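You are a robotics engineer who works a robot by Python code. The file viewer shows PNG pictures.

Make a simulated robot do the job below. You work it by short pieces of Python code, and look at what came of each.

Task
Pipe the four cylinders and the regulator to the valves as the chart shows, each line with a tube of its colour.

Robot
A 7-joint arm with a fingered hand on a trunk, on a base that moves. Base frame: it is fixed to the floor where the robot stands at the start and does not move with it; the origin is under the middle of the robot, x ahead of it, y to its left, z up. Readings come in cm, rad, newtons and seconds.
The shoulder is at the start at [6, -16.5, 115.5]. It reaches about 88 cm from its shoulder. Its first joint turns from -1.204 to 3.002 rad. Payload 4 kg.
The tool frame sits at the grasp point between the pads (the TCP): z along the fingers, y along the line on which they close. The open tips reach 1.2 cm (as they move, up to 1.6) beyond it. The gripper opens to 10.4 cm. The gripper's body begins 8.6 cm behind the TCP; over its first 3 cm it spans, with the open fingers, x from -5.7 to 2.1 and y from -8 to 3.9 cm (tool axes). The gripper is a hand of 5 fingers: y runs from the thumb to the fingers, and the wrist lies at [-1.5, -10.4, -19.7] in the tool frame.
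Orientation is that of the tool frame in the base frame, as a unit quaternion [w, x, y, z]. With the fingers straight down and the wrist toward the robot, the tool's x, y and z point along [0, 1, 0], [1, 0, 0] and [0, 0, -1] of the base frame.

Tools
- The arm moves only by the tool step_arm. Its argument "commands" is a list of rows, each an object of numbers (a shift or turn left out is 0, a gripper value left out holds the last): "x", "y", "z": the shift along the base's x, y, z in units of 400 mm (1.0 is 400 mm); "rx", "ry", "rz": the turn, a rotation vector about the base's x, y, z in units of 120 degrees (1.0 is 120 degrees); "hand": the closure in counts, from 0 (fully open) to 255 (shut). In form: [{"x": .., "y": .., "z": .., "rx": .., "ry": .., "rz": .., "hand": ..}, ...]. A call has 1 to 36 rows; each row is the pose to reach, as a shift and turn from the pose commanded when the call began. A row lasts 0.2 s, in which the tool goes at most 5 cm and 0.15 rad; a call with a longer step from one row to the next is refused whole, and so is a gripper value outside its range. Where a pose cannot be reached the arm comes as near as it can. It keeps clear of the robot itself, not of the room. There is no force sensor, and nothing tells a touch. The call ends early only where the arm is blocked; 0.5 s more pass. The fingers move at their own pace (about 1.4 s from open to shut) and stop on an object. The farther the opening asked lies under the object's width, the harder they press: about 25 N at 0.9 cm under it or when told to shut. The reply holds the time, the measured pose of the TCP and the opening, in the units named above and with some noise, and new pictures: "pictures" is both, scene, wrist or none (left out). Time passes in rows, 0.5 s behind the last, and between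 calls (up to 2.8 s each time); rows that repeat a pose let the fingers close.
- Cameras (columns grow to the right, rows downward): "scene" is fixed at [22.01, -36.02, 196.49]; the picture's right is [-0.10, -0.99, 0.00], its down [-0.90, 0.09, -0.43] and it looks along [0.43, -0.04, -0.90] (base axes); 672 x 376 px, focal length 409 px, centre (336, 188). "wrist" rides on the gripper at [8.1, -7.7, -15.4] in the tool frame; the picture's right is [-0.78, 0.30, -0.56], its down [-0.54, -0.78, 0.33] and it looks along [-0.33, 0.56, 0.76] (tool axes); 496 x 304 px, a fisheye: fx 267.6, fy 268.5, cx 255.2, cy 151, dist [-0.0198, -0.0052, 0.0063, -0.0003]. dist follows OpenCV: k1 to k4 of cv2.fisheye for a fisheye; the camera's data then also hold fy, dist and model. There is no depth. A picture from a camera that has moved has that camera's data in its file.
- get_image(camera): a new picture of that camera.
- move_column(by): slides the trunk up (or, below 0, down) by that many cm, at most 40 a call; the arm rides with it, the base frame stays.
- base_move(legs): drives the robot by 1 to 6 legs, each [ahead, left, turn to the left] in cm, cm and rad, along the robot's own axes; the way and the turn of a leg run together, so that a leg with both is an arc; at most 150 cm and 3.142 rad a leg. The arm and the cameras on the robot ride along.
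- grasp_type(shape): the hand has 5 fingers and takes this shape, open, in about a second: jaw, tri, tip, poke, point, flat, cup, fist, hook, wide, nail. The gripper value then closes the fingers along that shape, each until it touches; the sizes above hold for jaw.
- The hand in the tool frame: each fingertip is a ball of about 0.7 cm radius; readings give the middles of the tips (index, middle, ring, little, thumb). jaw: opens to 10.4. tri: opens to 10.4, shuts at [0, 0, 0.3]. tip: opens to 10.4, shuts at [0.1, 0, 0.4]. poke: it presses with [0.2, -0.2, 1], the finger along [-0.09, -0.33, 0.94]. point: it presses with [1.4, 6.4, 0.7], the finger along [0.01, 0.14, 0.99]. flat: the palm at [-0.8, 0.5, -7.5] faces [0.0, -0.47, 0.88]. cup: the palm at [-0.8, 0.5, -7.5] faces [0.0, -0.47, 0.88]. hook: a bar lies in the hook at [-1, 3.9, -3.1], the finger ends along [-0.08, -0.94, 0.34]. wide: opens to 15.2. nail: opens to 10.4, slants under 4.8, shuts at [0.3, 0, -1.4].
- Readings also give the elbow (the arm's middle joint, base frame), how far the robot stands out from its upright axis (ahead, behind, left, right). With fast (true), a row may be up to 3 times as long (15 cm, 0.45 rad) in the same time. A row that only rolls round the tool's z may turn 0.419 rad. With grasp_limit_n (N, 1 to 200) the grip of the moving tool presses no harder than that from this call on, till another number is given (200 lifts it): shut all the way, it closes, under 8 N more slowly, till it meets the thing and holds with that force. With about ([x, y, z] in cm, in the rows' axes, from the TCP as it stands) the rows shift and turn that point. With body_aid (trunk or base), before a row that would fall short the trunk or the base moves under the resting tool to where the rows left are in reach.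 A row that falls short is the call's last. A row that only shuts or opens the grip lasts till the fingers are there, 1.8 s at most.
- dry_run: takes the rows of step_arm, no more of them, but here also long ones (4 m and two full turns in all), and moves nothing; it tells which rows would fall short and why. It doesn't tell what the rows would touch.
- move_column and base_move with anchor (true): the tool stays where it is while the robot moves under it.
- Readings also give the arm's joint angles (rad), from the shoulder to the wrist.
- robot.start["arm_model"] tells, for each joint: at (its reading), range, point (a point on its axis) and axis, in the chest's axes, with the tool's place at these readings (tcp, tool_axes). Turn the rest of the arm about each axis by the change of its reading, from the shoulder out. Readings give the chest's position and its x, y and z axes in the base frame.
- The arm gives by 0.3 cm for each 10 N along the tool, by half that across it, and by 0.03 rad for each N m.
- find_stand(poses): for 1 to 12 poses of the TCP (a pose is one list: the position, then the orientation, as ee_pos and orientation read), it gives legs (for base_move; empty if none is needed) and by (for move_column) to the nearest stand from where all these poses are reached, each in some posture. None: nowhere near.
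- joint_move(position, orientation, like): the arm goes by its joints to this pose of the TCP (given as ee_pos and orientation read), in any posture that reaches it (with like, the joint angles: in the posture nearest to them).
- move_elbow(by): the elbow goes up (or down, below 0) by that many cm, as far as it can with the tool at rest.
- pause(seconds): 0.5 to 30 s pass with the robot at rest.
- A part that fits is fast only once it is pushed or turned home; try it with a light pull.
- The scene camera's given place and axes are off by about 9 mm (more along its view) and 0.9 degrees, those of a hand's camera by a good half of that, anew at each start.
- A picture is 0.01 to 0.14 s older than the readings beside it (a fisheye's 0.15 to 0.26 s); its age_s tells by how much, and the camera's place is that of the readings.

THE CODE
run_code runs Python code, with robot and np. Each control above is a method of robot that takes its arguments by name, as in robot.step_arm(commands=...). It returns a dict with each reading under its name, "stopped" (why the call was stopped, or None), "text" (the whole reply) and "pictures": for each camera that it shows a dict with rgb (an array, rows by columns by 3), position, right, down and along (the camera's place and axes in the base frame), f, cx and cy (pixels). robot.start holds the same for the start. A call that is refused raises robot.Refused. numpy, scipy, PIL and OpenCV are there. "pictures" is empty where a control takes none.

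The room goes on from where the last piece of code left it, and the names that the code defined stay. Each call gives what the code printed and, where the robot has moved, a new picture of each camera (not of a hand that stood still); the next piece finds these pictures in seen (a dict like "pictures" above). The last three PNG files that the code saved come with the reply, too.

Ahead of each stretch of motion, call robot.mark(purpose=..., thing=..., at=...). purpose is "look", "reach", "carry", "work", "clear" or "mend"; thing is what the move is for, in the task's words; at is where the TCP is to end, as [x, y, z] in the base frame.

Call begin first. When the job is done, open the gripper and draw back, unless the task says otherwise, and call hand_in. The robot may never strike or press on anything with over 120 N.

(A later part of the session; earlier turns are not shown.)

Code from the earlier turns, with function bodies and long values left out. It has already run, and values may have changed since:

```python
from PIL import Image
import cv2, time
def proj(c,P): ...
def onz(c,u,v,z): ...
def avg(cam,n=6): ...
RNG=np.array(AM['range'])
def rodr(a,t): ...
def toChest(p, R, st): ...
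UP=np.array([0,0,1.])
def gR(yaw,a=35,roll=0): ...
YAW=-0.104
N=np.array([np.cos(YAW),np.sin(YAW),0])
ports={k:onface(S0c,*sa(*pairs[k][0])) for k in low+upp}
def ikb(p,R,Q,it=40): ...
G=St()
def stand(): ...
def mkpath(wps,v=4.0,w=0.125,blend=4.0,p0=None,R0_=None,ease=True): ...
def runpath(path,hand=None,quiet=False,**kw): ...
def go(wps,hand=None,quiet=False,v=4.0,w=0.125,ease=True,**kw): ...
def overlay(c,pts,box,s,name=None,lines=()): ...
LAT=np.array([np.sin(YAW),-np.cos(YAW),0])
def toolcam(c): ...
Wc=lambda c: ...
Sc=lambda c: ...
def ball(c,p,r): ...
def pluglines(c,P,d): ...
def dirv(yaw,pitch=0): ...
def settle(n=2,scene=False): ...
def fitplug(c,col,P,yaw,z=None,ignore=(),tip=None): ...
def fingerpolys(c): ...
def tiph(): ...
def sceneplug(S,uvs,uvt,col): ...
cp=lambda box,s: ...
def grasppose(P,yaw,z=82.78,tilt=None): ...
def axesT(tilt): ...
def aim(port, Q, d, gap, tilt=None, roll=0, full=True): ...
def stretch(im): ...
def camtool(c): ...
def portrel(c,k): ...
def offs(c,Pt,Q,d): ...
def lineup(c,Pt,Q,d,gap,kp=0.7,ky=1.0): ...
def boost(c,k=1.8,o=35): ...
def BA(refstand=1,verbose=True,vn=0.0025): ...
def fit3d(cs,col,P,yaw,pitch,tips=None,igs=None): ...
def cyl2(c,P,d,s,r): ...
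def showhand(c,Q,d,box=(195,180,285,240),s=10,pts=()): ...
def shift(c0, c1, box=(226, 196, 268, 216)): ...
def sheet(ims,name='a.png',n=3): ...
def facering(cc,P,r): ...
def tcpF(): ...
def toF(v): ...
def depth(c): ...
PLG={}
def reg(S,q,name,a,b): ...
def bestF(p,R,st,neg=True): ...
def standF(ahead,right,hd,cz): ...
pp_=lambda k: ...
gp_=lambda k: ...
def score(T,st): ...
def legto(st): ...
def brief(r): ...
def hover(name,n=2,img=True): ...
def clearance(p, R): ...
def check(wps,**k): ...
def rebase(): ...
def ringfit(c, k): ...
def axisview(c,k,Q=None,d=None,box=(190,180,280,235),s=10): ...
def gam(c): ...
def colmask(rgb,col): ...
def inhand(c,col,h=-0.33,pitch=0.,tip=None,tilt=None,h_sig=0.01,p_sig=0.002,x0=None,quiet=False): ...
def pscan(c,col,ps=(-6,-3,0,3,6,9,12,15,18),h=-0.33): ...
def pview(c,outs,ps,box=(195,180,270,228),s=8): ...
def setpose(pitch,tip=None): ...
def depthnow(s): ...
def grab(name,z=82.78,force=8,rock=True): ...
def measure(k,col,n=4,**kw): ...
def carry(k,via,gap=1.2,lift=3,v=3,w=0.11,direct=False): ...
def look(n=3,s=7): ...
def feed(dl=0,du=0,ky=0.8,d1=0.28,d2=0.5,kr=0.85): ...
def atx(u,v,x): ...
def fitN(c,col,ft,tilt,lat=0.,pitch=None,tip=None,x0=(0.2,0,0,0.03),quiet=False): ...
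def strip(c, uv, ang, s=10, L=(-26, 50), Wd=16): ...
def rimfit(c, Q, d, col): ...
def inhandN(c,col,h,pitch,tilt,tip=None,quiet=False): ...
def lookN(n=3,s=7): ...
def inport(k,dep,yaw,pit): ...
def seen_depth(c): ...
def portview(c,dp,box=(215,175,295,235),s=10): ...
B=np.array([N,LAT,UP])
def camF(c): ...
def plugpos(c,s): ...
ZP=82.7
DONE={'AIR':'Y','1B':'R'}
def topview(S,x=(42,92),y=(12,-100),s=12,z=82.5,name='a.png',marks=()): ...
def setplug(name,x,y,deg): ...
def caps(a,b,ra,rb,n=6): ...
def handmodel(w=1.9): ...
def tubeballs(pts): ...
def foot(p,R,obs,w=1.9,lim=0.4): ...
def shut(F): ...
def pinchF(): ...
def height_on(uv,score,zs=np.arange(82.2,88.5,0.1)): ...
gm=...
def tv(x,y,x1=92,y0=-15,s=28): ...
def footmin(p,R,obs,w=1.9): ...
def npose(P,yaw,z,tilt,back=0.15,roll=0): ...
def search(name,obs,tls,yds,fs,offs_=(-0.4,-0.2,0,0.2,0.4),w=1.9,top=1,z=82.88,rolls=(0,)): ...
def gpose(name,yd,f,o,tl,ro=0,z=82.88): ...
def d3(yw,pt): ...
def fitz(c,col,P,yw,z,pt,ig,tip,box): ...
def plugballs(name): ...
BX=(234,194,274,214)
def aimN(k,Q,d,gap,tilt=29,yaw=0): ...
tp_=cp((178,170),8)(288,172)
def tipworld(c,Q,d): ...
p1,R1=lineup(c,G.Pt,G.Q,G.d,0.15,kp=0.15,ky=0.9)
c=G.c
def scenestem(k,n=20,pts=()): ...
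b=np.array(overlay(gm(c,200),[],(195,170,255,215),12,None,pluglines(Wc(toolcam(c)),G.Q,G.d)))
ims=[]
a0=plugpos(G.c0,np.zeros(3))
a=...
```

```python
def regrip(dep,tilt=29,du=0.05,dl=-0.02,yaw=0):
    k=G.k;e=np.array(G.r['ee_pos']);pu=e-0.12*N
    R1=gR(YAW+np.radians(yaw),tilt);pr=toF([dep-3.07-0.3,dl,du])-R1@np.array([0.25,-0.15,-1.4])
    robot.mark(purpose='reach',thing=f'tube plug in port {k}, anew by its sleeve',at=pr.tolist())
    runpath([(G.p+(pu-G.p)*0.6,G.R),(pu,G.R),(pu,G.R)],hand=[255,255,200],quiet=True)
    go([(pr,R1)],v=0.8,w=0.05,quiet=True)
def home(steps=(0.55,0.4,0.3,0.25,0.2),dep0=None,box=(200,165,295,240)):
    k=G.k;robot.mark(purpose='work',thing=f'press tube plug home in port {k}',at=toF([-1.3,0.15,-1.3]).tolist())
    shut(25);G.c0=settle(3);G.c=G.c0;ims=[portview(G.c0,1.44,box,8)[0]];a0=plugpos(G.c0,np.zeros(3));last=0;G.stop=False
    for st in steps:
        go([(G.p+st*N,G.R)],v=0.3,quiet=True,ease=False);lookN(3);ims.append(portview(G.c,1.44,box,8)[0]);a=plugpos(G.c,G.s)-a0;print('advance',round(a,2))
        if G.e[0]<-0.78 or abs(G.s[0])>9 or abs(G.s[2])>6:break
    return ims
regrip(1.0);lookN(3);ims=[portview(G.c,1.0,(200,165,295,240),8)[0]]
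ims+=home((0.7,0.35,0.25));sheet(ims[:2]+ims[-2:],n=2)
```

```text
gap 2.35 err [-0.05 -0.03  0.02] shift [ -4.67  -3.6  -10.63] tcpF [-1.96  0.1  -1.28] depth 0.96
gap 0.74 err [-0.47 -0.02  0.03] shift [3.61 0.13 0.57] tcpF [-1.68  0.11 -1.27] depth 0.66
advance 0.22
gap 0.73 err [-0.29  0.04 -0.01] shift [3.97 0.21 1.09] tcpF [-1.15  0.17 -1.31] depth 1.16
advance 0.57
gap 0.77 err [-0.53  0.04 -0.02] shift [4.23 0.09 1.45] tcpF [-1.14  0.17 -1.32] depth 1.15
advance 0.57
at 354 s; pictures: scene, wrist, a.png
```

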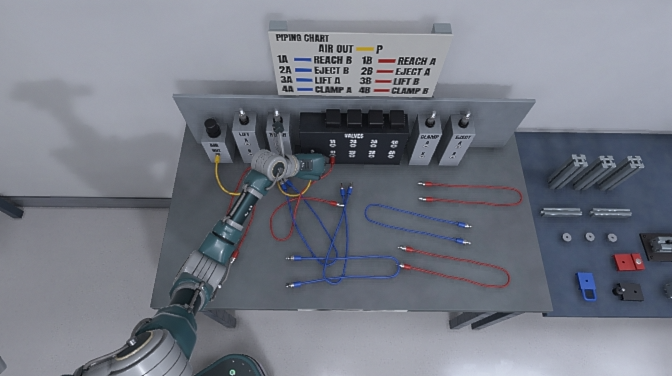

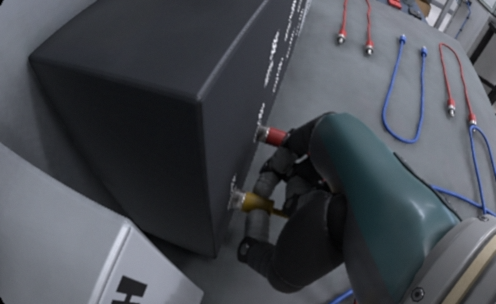

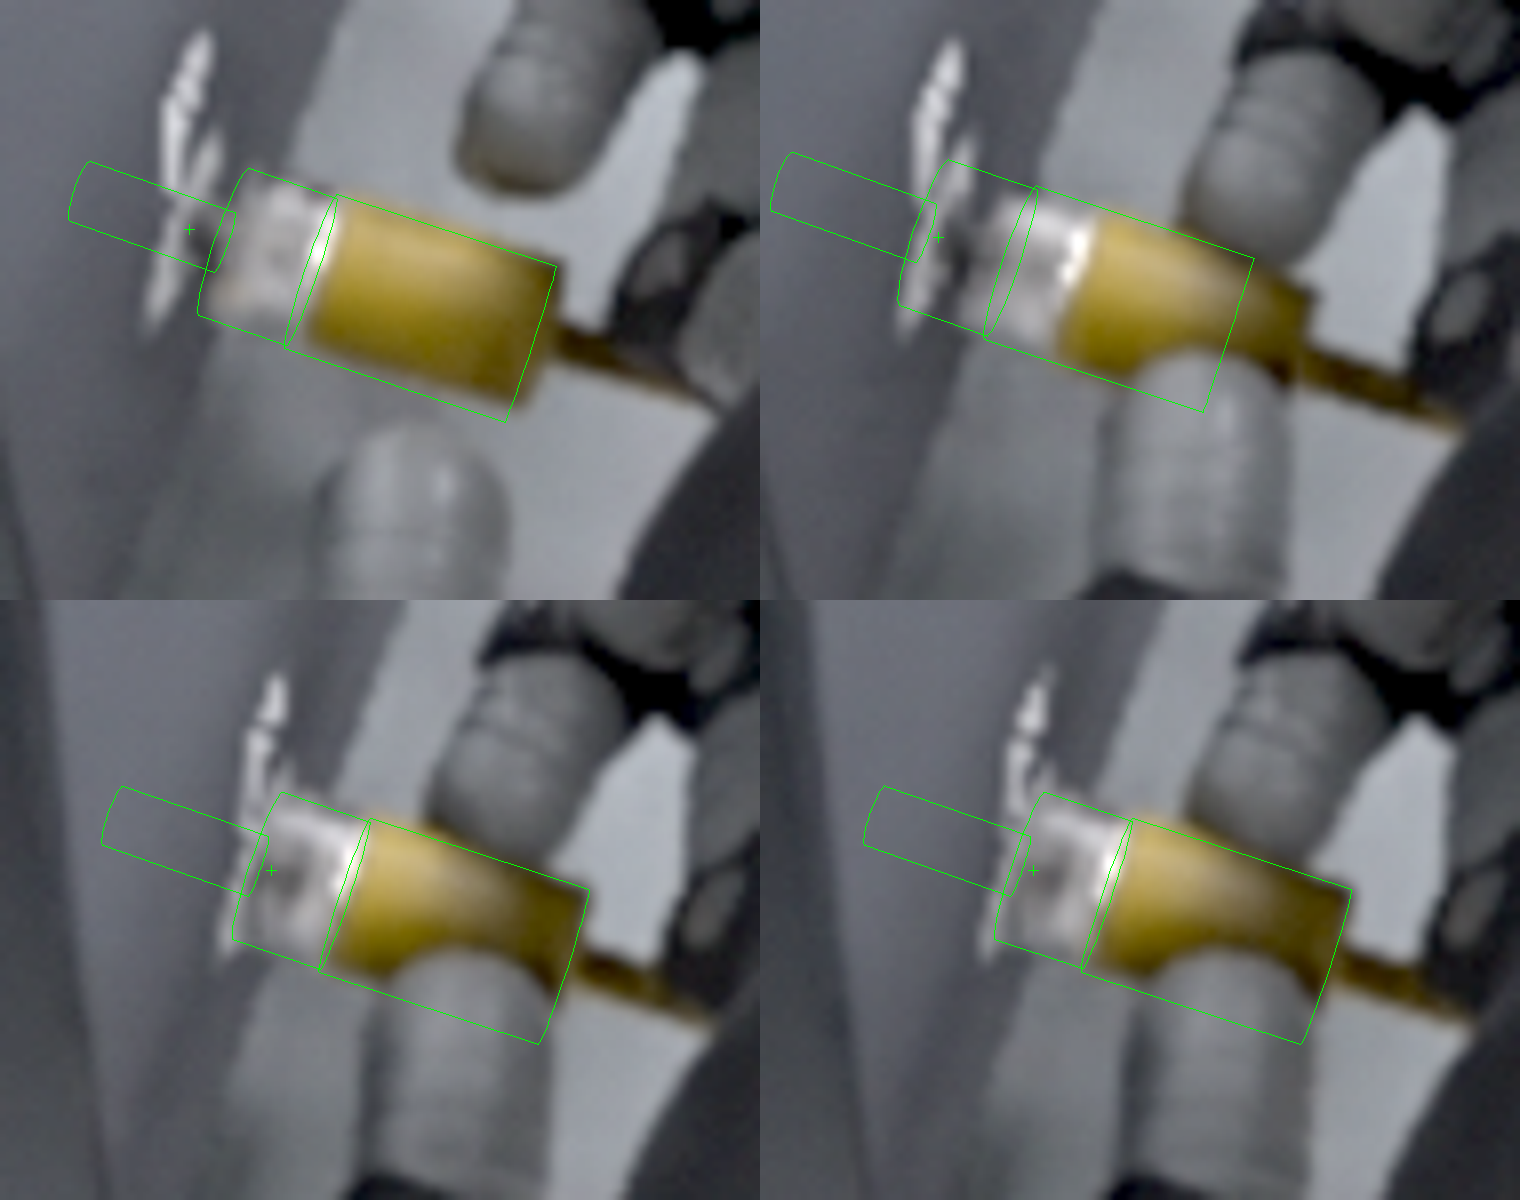

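```python
def pulltest(back=None):
    k=G.k;a0=plugpos(G.c,G.s);back=back or (-G.e[0]+0.5)
    robot.mark(purpose='work',thing=f'light pull on tube plug in port {k}',at=(G.p-back*N).tolist())
    go([(G.p-back*N,G.R)],v=0.5,quiet=True,ease=False);lookN(4);mv=plugpos(G.c,G.s)-a0;print('plug moved under the pull',round(mv,2))
    return portview(G.c,1.44,(200,165,295,240),8)[0],mv
def letgo():
    p0=np.array(G.r['ee_pos']);robot.mark(purpose='clear',thing=f'tube plug in port {G.k}',at=(p0+[0,0,2.2]-1.2*N).tolist())
    runpath([(p0,G.R)],hand=[200],quiet=True);return (p0+[0,0,2.2]-1.2*N,G.R,1.5)
im,mv=pulltest();sheet([im])
if mv>-0.22:
    DONE['P']='Y'
    ph,Rh=npose(np.array([76.3,-27.6]),np.radians(12),87.5,28,0)
    w0=(np.array(G.r['ee_pos'])+[0,0,2.2]-1.2*N,G.R,1.5)
    if check([w0,(ph+[1.5,-3,2.5],gR(0.05,28),3),(ph,Rh,2.5)]):
        w0=letgo();robot.mark(purpose='reach',thing='blue tube plug for REACH B',at=ph.tolist())
        go([w0,(ph+[1.5,-3,2.5],gR(0.05,28),3),(ph,Rh,2.5)]);c=settle(6);G.c=c
        overlay(gm(c,200),[],(150,110,350,304),6,'b.png');S=avg('scene',8);topview(S,(58,92),(-5,-50),28,name='c.png')
```

```text
gap 0.65 err [ 0.12 -0.09  0.02] shift [-0.21 -0.1   2.54] tcpF [-1.52  0.04 -1.28] depth 1.08
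plug moved under the pull -0.05
8 rows, clearance 1.2 every row is in reach
t 359.4 pos [76.93, -27.4, 86.09] gap 2.27 stopped None q [0.4, -0.009, 1.009, 1.768, -0.51, -1.175, 0.895] elbow [38.95, -1.71, 92.58] chestz 123.48
  err [ 0.1   0.17 -0.05] 0.009
at 360 s; pictures: scene, wrist, a.png, b.png, c.png
```

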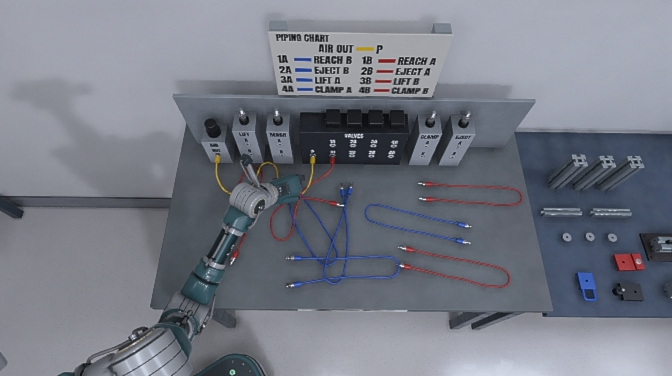

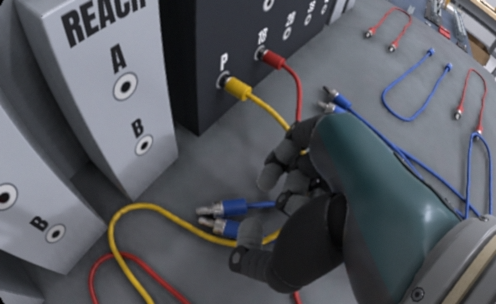

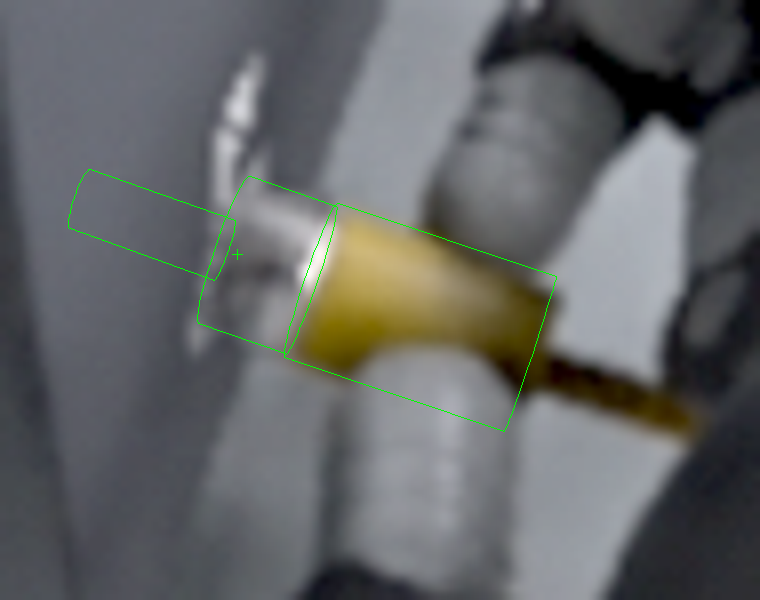

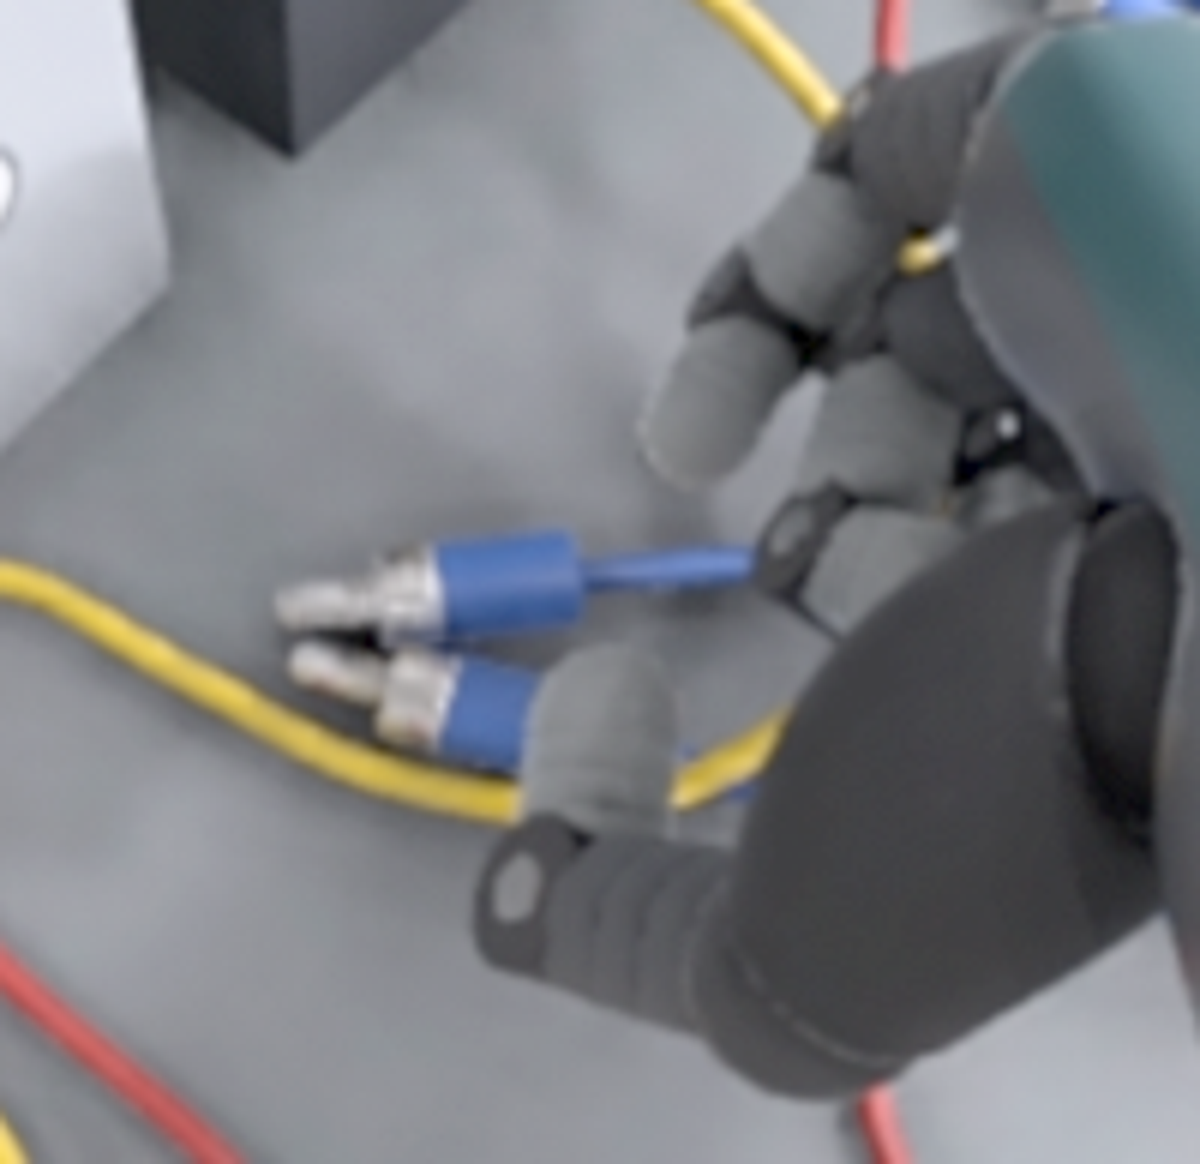

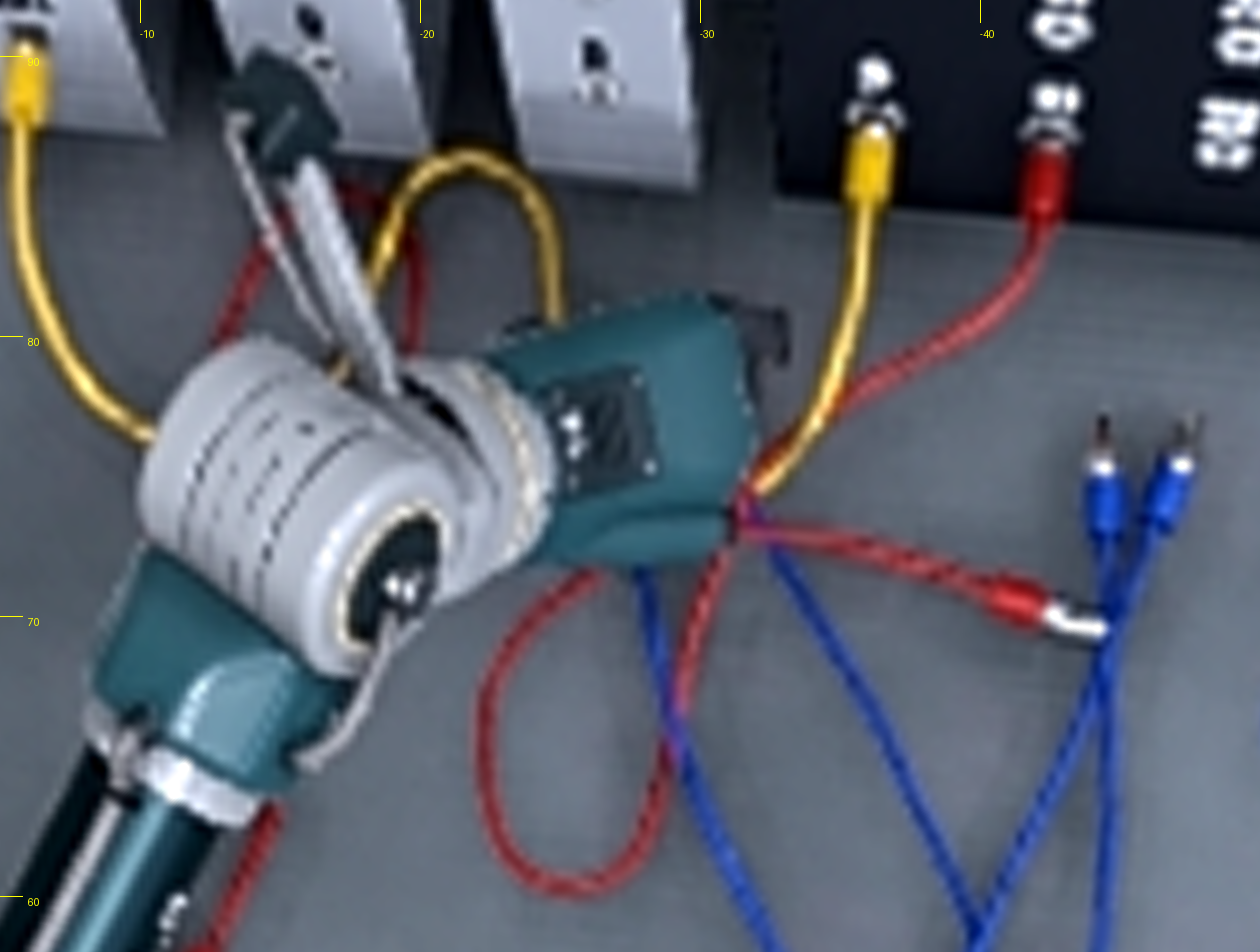

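```python
cc=Wc(G.c);q=cp((150,110),6)
for nm,a,b in(('B1b',(515,585),(275,606)),('B1a',(515,718),(290,660))):
    A=onz(cc,*q(*a),ZP);Bq=onz(cc,*q(*b),ZP);yw=np.arctan2(*(Bq-A)[[1,0]]);PLG[nm]=(Bq-3.07*dirv(yw),yw);print(nm,PLG[nm][0],np.degrees(yw))
print('yellow',[onz(cc,*u,82.5).round(1) for u in((180,224),(140,206),(112,235),(125,265),(150,300))])
print('red',[onz(cc,*u,82.25).round(1) for u in((93,300),(93,272),(115,254),(140,262),(186,302))])
topview(S,(50,92),(8,-37),28,name='a.png')
```

```text
B1b [ 78.48 -28.23  82.7 ] 38.90590168254788
B1a [ 77.32 -26.71  82.7 ] 18.021378851942956
yellow [array([ 81.3, -24.6,  82.5]), array([ 85.2, -23.8,  82.5]), array([ 85.6, -20.2,  82.5]), array([ 83. , -18.9,  82.5]), array([ 79.7, -17.9,  82.5])]
red [array([ 83.6, -14.5,  82.2]), array([ 85.1, -16.5,  82.2]), array([ 84.4, -19.1,  82.2]), array([ 82.2, -19.9,  82.2]), array([ 77.3, -19.4,  82.2])]
at 360 s; pictures: a.png
```

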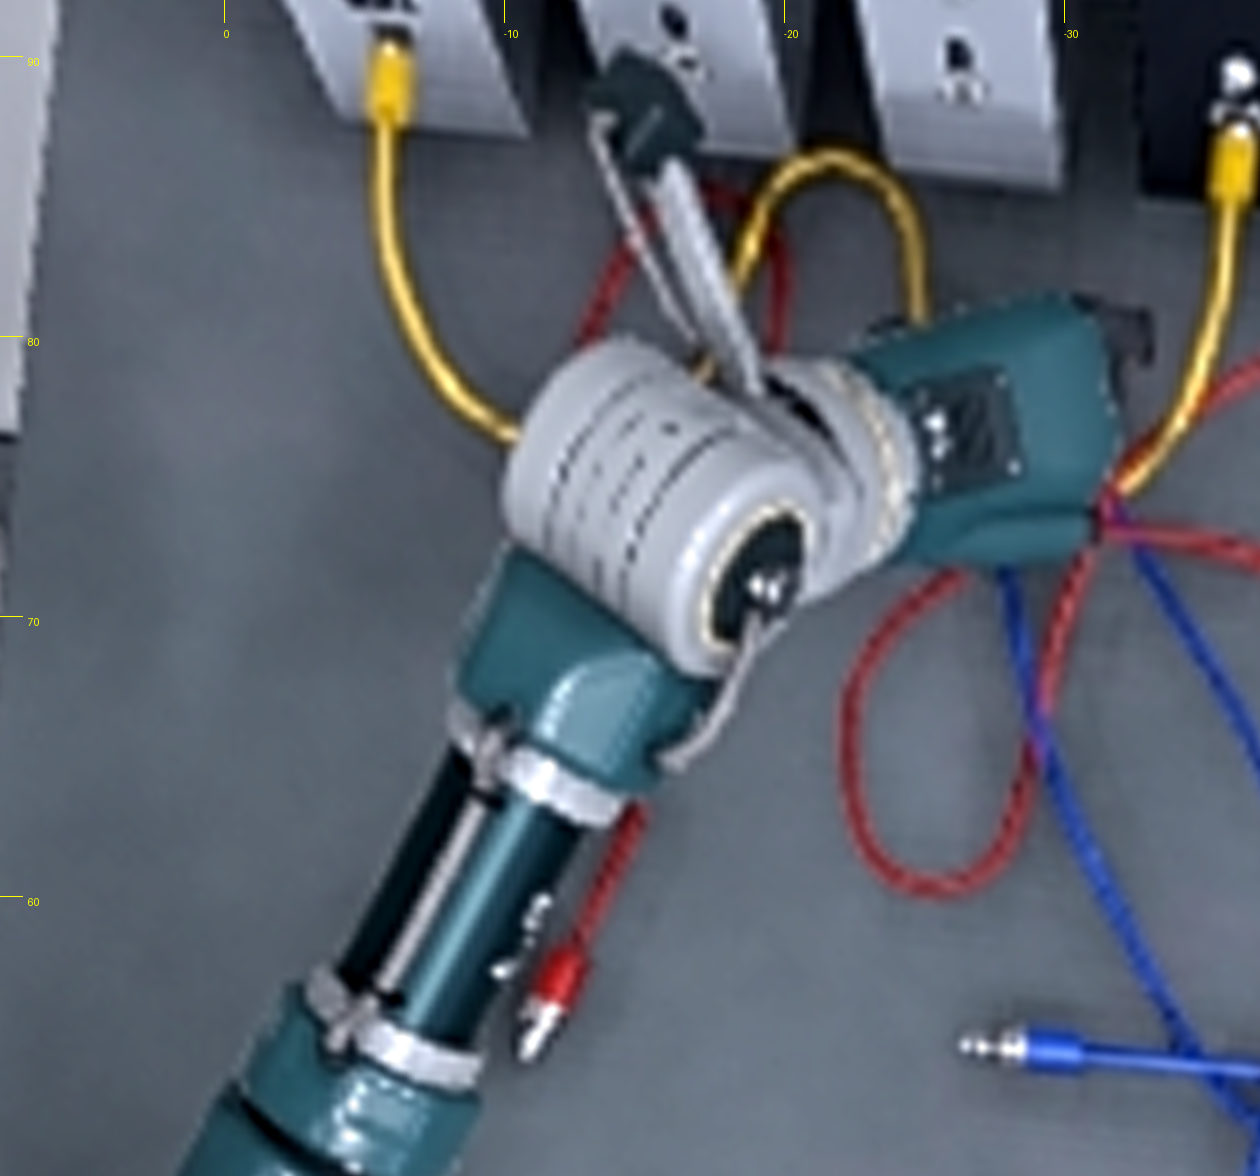

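```python
ya=np.radians(-8)
wp=[npose(np.array([79.5,-18]),ya,87.5,24,0)+(3,),npose(np.array([80.,-15.3]),ya,85,23,0)+(2,),npose(np.array([79.8,-15.3]),ya,83.12,22,0)+(1.0,),npose(np.array([76,-14.6]),ya,83.1,22,0)+(1.5,),npose(np.array([65,-12.]),ya,83.1,22,0)+(1.6,),npose(np.array([65.6,-12.3]),ya,86.5,22,0)+(1.5,)]
print(check(wp));print(G.r['joint angles'],RNG.T)
def track(wps):
    # joint path by least change from the present posture, to foresee the elbow
    st=stand();q=np.array([G.r['joint angles']]);out=[]
    for p,R in mkpath(wps):
        pc,Rc=toChest(p,R,st);q,e,pts=ikb(pc,Rc,q);el=rodr([0,0,1],st[2])@pts[0,3]+[st[0],st[1],st[3]];out.append((q[0].copy(),el,e[0]))
    return out
for q_,el,e in track(wp)[::3]:print(q_,el,round(e,2))
```

```text
21 rows, clearance 2.4 every row is in reach
True
[0.401, -0.009, 1.011, 1.768, -0.51, -1.176, 0.895] [[-1.15 -0.4  -2.57  0.03 -2.86 -2.01 -3.  ]
 [ 2.97  2.57  2.57  2.51  2.86  2.01  3.  ]]
[ 0.43 -0.02  1.    1.75 -0.57 -1.18  0.94] [39.58 -0.69 93.06] 0.0
[ 0.62 -0.15  0.91  1.56 -1.08 -1.26  1.38] [42.52  5.77 96.75] 0.0
[ 0.63 -0.17  0.89  1.43 -1.17 -1.26  1.54] [42.4   6.6  97.08] 0.0
[ 0.57 -0.24  0.89  1.53 -1.16 -1.26  1.52] [39.81  7.65 96.14] 0.0
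[ 0.49 -0.34  0.88  1.7  -1.15 -1.26  1.48] [35.69  9.57 95.42] 0.0
[ 0.34 -0.4   0.77  1.85 -1.1  -1.32  1.49] [30.82  9.24 93.95] 0.01
[ 0.24 -0.4   0.66  1.96 -1.07 -1.42  1.49] [28.34  8.1  93.04] 0.0
at 360 s; pictures: scene, wrist
```

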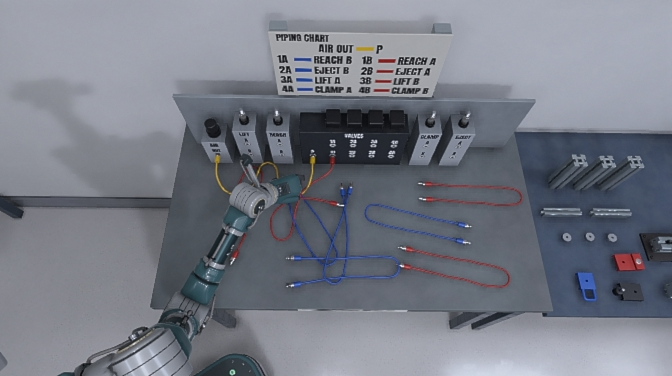

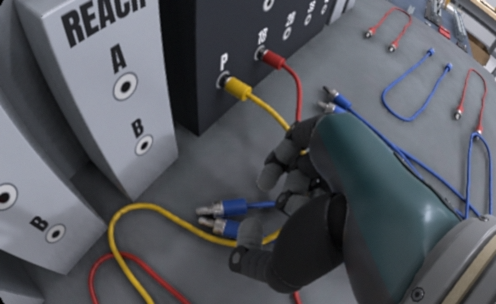

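```python
robot.mark(purpose='reach',thing='yellow tube, to draw its slack off the blue plugs',at=wp[2][0].tolist())
go(wp[:2],hand=238,quiet=True);c=settle(4);G.c=c;cc=Wc(c);print(G.r['elbow'])
tr=[proj(cc,np.r_[p_,82.2]) for p_ in([79.8,-15.3],[76,-14.6],[70,-13.2])]
overlay(gm(c,200),tr,(130,110,350,304),5,'a.png')
```

```text
[41.72, -2.99, 93.45]
at 362 s; pictures: scene, wrist, a.png
```

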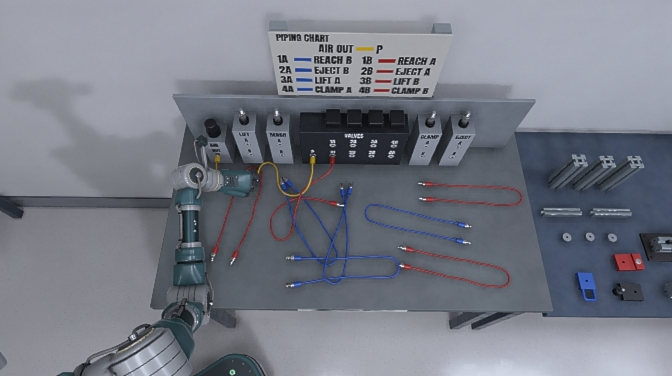

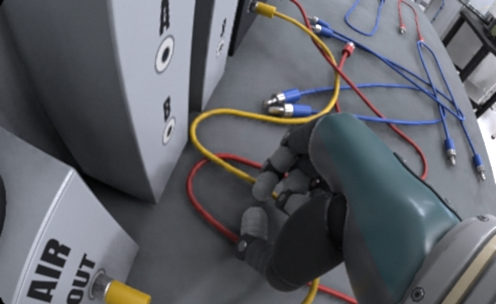

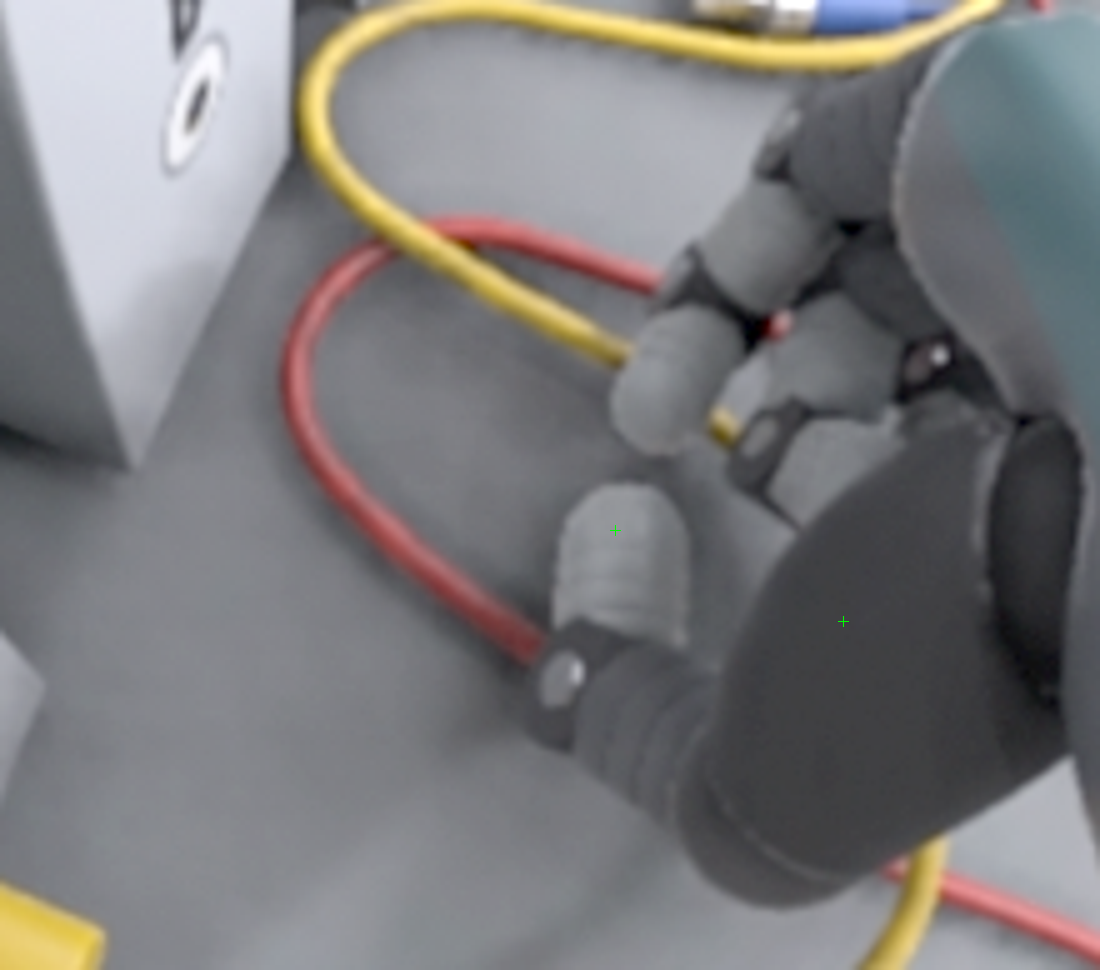

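```python
robot.mark(purpose='work',thing='yellow tube: draw its slack off the blue plugs',at=wp[4][0].tolist())
go(wp[2:5],quiet=True);print(tiph(),np.array(G.r['ee_pos'])-G.p,G.r['elbow'])
ph,Rh=npose(np.array([76.,-28.3]),np.radians(15),87.,28,0)
w2=[wp[5],(ph+[-3,5,1],gR(0.1,26),3.5),(ph,Rh,2.5)]
robot.mark(purpose='reach',thing='blue tube plug for REACH B',at=ph.tolist())
go(w2,hand=200);c=settle(6);G.c=c
overlay(gm(c,200),[],(150,110,350,304),6,'b.png');S=avg('scene',8);topview(S,(50,92),(5,-50),24,name='c.png')
```

```text
[83.25, 83.25] [0.11 0.15 0.12] [28.58, -7.04, 89.72]
t 368.0 pos [76.59, -28.14, 85.74] gap 2.29 stopped None q [-0.04, 0.407, 0.597, 1.766, -0.141, -1.346, 1.438] elbow [33.02, -19.69, 93.03] chestz 123.54
  err [0.07 0.1  0.1 ] 0.005
at 369 s; pictures: scene, wrist, b.png, c.png
```

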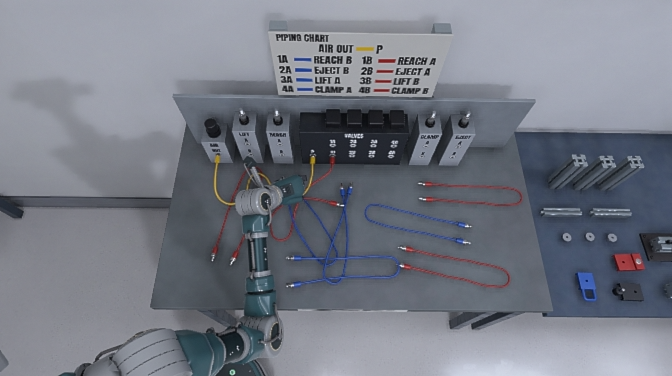

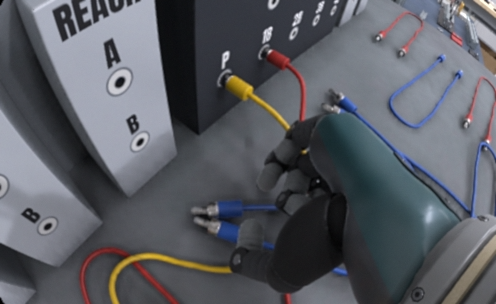

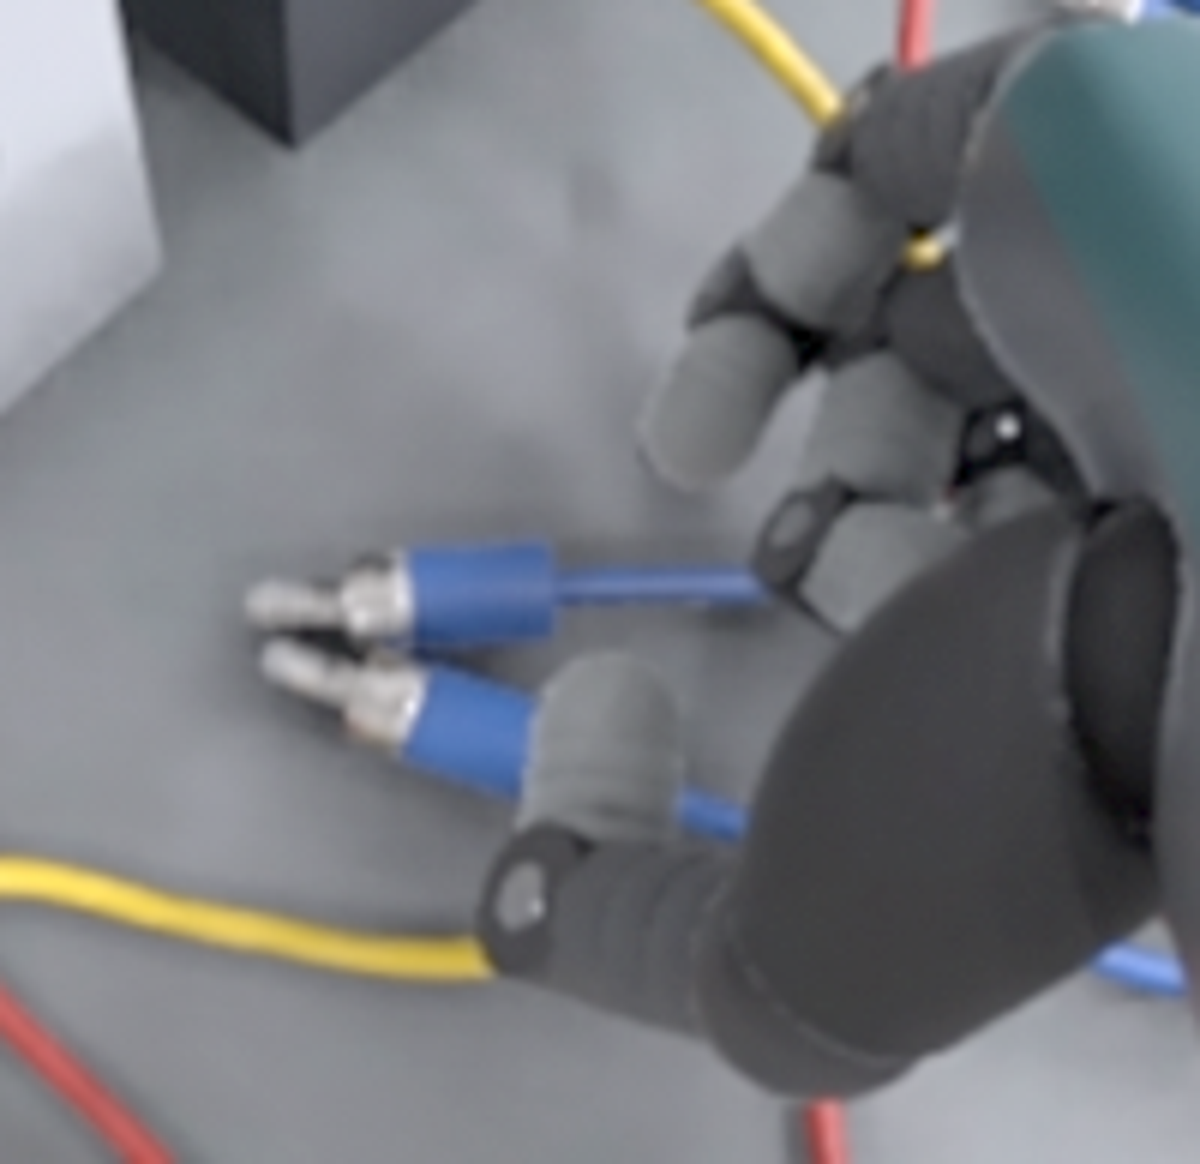

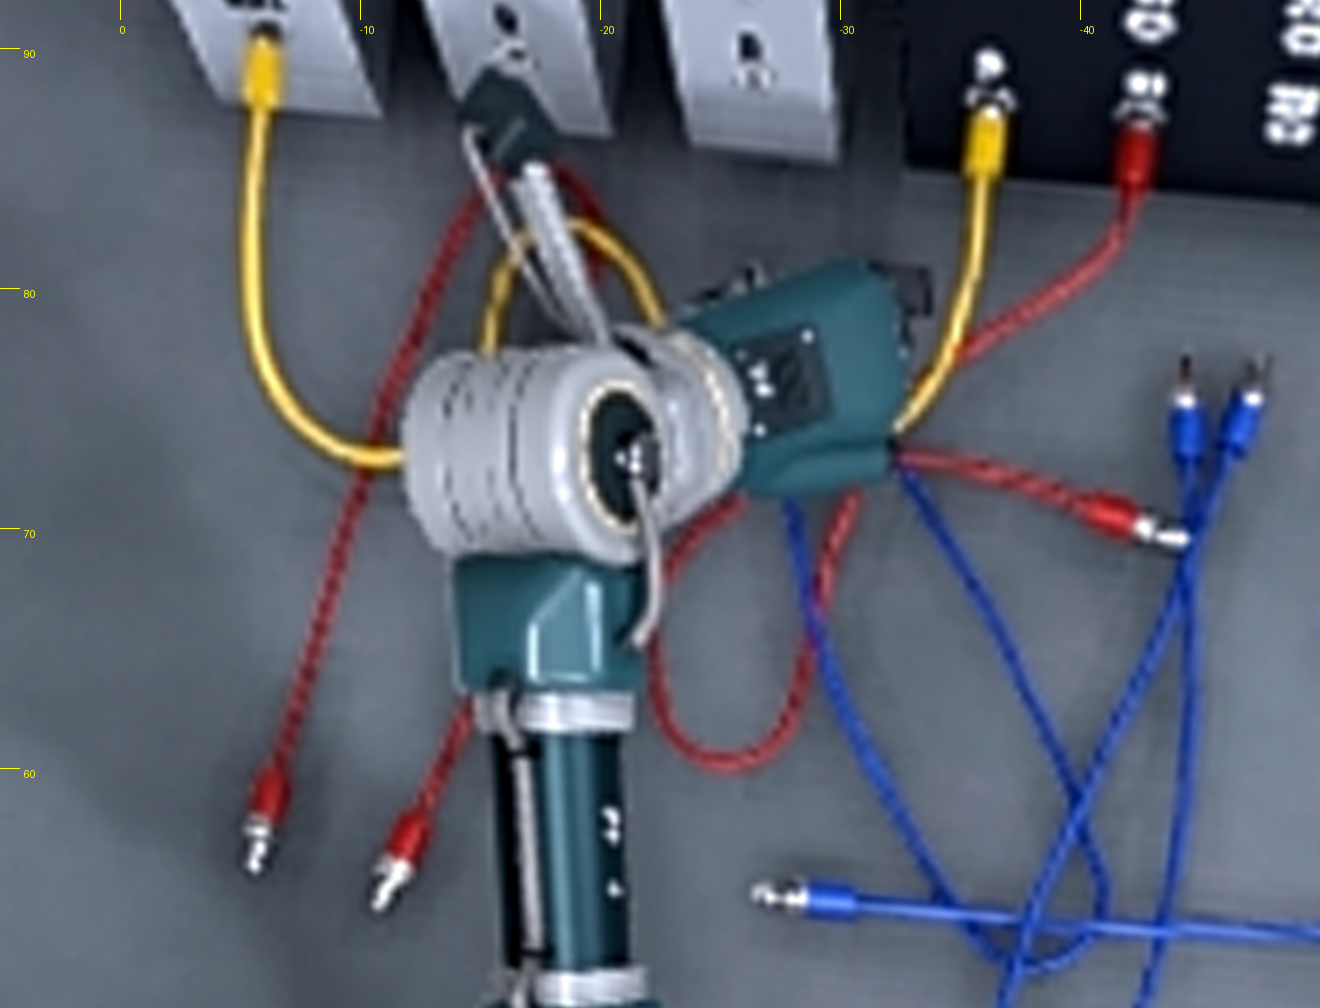

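```python
cc=Wc(G.c);q=cp((150,110),6);tc=Wc(toolcam(G.c))
for nm,a,b in(('B1b',(485,592),(245,605)),('B1a',(482,738),(262,657))):
    A=onz(cc,*q(*a),ZP);Bq=onz(cc,*q(*b),ZP);yw=np.arctan2(*(Bq-A)[[1,0]]);PLG[nm]=(Bq-3.1*dirv(yw),yw);print(nm,PLG[nm][0],np.degrees(yw))
yel=[onz(cc,*q(*u),82.6) for u in((0,872),(200,925),(400,957),(480,957))];print(np.round(yel,1))
obs={n:plugballs(n) for n in('B1a','B1b')};obs['yel']=tubeballs(yel+[np.array([74.5,-26.,82.9]),np.array([73,-29,82.9])])
search('B1a',obs,(28,),(-15,-5,5,15,25),(-0.9,-0.5),offs_=(-0.5,-0.3,0,0.3),top=2,rolls=(0,8),w=1.8)
search('B1b',obs,(28,),(25,35,45,55,65),(-0.9,-0.5),offs_=(-0.3,0,0.3,0.5),top=2,rolls=(0,-8),w=1.8)
overlay(gm(G.c,200),[],(170,170,300,280),9,'a.png',pluglines(cc,PLG['B1a'][0],dirv(PLG['B1a'][1]))+pluglines(cc,PLG['B1b'][0],dirv(PLG['B1b'][1])))
```

```text
B1b [ 78.46 -28.26  82.7 ] 39.9998368980453
B1a [ 77.19 -26.63  82.7 ] 15.24550807858006
[[ 81.2 -21.2  82.6]
 [ 78.6 -22.3  82.6]
 [ 76.3 -23.6  82.6]
 [ 75.5 -24.2  82.6]]
tilt 28 roll 0 f -0.9 [((-0.1, 'thumb', 'yel'), -15, 0, 5.4), ((-0.16, 'thumb', 'yel'), -15, -0.3, 5.3)]
tilt 28 roll 0 f -0.5 [((-0.06, 'thumb', 'yel'), -15, 0, 5.0), ((-0.14, 'thumb', 'yel'), -15, -0.3, 5.0)]
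tilt 28 roll 8 f -0.9 [((-0.33, 'thumb', 'yel'), -15, 0, 5.0), ((-0.33, 'thumb', 'B1a'), -15, 0.3, 5.1)]
tilt 28 roll 8 f -0.5 [((-0.29, 'thumb', 'yel'), -15, 0, 4.7), ((-0.3, 'thumb', 'yel'), -5, 0.3, 6.4)]
tilt 28 roll 0 f -0.9 [((-0.06, 'thumb', 'B1a'), 65, 0.3, 3.2), ((-0.13, 'thumb', 'B1a'), 65, 0, 3.5)]
tilt 28 roll 0 f -0.5 [((-0.32, 'thumb', 'B1b'), 65, 0.5, 2.8), ((-0.33, 'thumb', 'B1a'), 65, 0.3, 3.0)]
tilt 28 roll -8 f -0.9 [((0.08, 'thumb', 'B1a'), 65, 0.3, 2.7), ((0.0, 'thumb', 'B1a'), 65, 0, 3.0)]
tilt 28 roll -8 f -0.5 [((-0.14, 'thumb', 'B1a'), 65, 0.3, 2.4), ((-0.18, 'thumb', 'B1b'), 65, 0.5, 2.3)]
at 369 s; pictures: a.png
```

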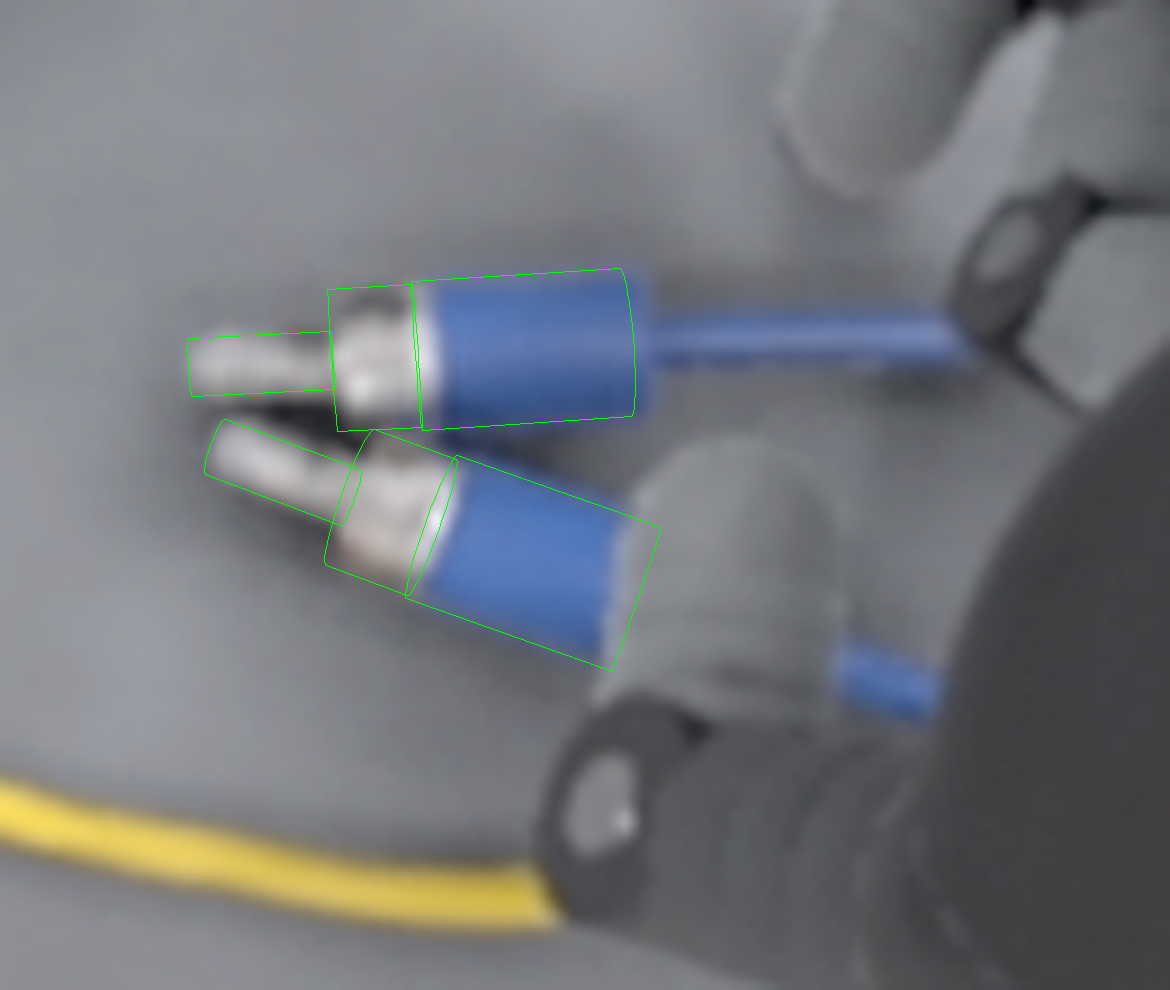

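```python
for nm in('B1a','B1b'):PLG[nm]=(PLG[nm][0]-0.15*dirv(PLG[nm][1]),PLG[nm][1])
obs={n:plugballs(n) for n in('B1a','B1b')};obs['b1b tube']=tubeballs([PLG['B1b'][0]-s*dirv(np.radians(38))-[0,0,z] for s,z in((3.5,.25),(7,.45))])
search('B1a',obs,(28,),(-25,-20,-15,-10,-5),(-0.6,-0.3,0.0),offs_=(-0.45,-0.3,-0.15,0,0.15),top=2,rolls=(0,5,9),w=1.9)
```

```text
tilt 28 roll 0 f -0.6 [((0.22, 'index', 'B1a'), -15, -0.3, 5.2), ((0.17, 'thumb', 'B1a'), -20, -0.3, 4.5)]
tilt 28 roll 0 f -0.3 [((0.1, 'index', 'B1a'), -15, -0.3, 4.9), ((0.1, 'index', 'B1b'), -15, -0.15, 4.9)]
tilt 28 roll 0 f 0.0 [((0.03, 'index', 'B1b'), -20, -0.15, 4.0), ((-0.01, 'thumb', 'B1a'), -25, -0.15, 3.4)]
tilt 28 roll 5 f -0.6 [((0.25, 'thumb', 'B1a'), -15, -0.3, 5.0), ((0.2, 'index', 'B1b'), -10, -0.3, 5.8)]
tilt 28 roll 5 f -0.3 [((0.12, 'index', 'B1a'), -20, -0.3, 3.9), ((0.09, 'index', 'B1b'), -15, -0.3, 4.7)]
tilt 28 roll 5 f 0.0 [((0.01, 'index', 'B1b'), -20, -0.3, 3.6), ((-0.02, 'index', 'B1a'), -25, -0.3, 2.9)]
tilt 28 roll 9 f -0.6 [((0.2, 'thumb', 'B1a'), -15, -0.3, 4.8), ((0.19, 'index', 'B1a'), -20, -0.45, 3.9)]
tilt 28 roll 9 f -0.3 [((0.1, 'index', 'B1b'), -10, -0.45, 5.4), ((0.09, 'thumb', 'B1a'), -20, -0.3, 3.7)]
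tilt 28 roll 9 f 0.0 [((0.02, 'thumb', 'B1a'), -25, -0.3, 2.5), ((0.01, 'index', 'B1b'), -15, -0.45, 4.2)]
at 369 s; pictures: none, as the robot has not moved
```

```python
def hoverfit(names,img='a.png',tips={}):
    c=settle(6);G.c=c;cc=Wc(c);tc=Wc(toolcam(c));ft=np.array(G.r['fingertips'])
    hull=lambda *bs:cv2.convexHull(np.vstack([ball(tc,np.array(b[0]),b[1]) for b in bs]).astype(np.float32))[:,0]
    ig=[hull((ft[4],.88),([.15,-4.15,-2.8],1.1)),hull((ft[0],.78),([.2,3.35,-2.25],.9)),np.array([[274,203],[280,170],[340,120],[340,280],[270,260],[276,232],[288,216]],float)];ls=[]
    for nm in names:
        P,yw=PLG[nm];P2,y2=fitplug(cc,nm[0],P,yw,ZP,ignore=ig,tip=tips.get(nm));print(nm,'moved by',(P2-P)[:2],round(np.degrees(y2-yw),1),'->',P2[:2],round(np.degrees(y2)))
        G.fit[nm]=(P2,y2);ls+=pluglines(cc,P2,dirv(y2))
    overlay(gm(c,200),[],(185,135,315,265),8,img,ls)
G.fit={}
pg,Rg=gpose('B1a',-15,-0.35,-0.25,29,3)
if check([(pg+[0,0,1.5],Rg),(pg,Rg)]):
    robot.mark(purpose='reach',thing='blue tube plug for REACH B',at=pg.tolist())
    go([(pg+[0,0,1.5],Rg,2)],w=0.11);hoverfit(['B1a'])
    cc=Wc(G.c);overlay(gm(G.c,200),[],(185,135,315,265),8,'b.png',pluglines(cc,PLG['B1a'][0],dirv(PLG['B1a'][1]))+pluglines(cc,PLG['B1b'][0],dirv(PLG['B1b'][1])))
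```

```text
7 rows, clearance 5.1 every row is in reach
t 370.3 pos [77.4, -26.73, 83.24] gap 2.29 stopped None q [0.209, 0.284, 0.469, 1.539, -0.649, -1.56, 1.88] elbow [38.17, -12.33, 92.47] chestz 123.44
  err [0.14 0.07 0.13] 0.007
B1a moved by [-0.08 -0.02] -4.6 -> [ 76.97 -26.68] 11
at 371 s; pictures: scene, wrist, a.png, b.png
```

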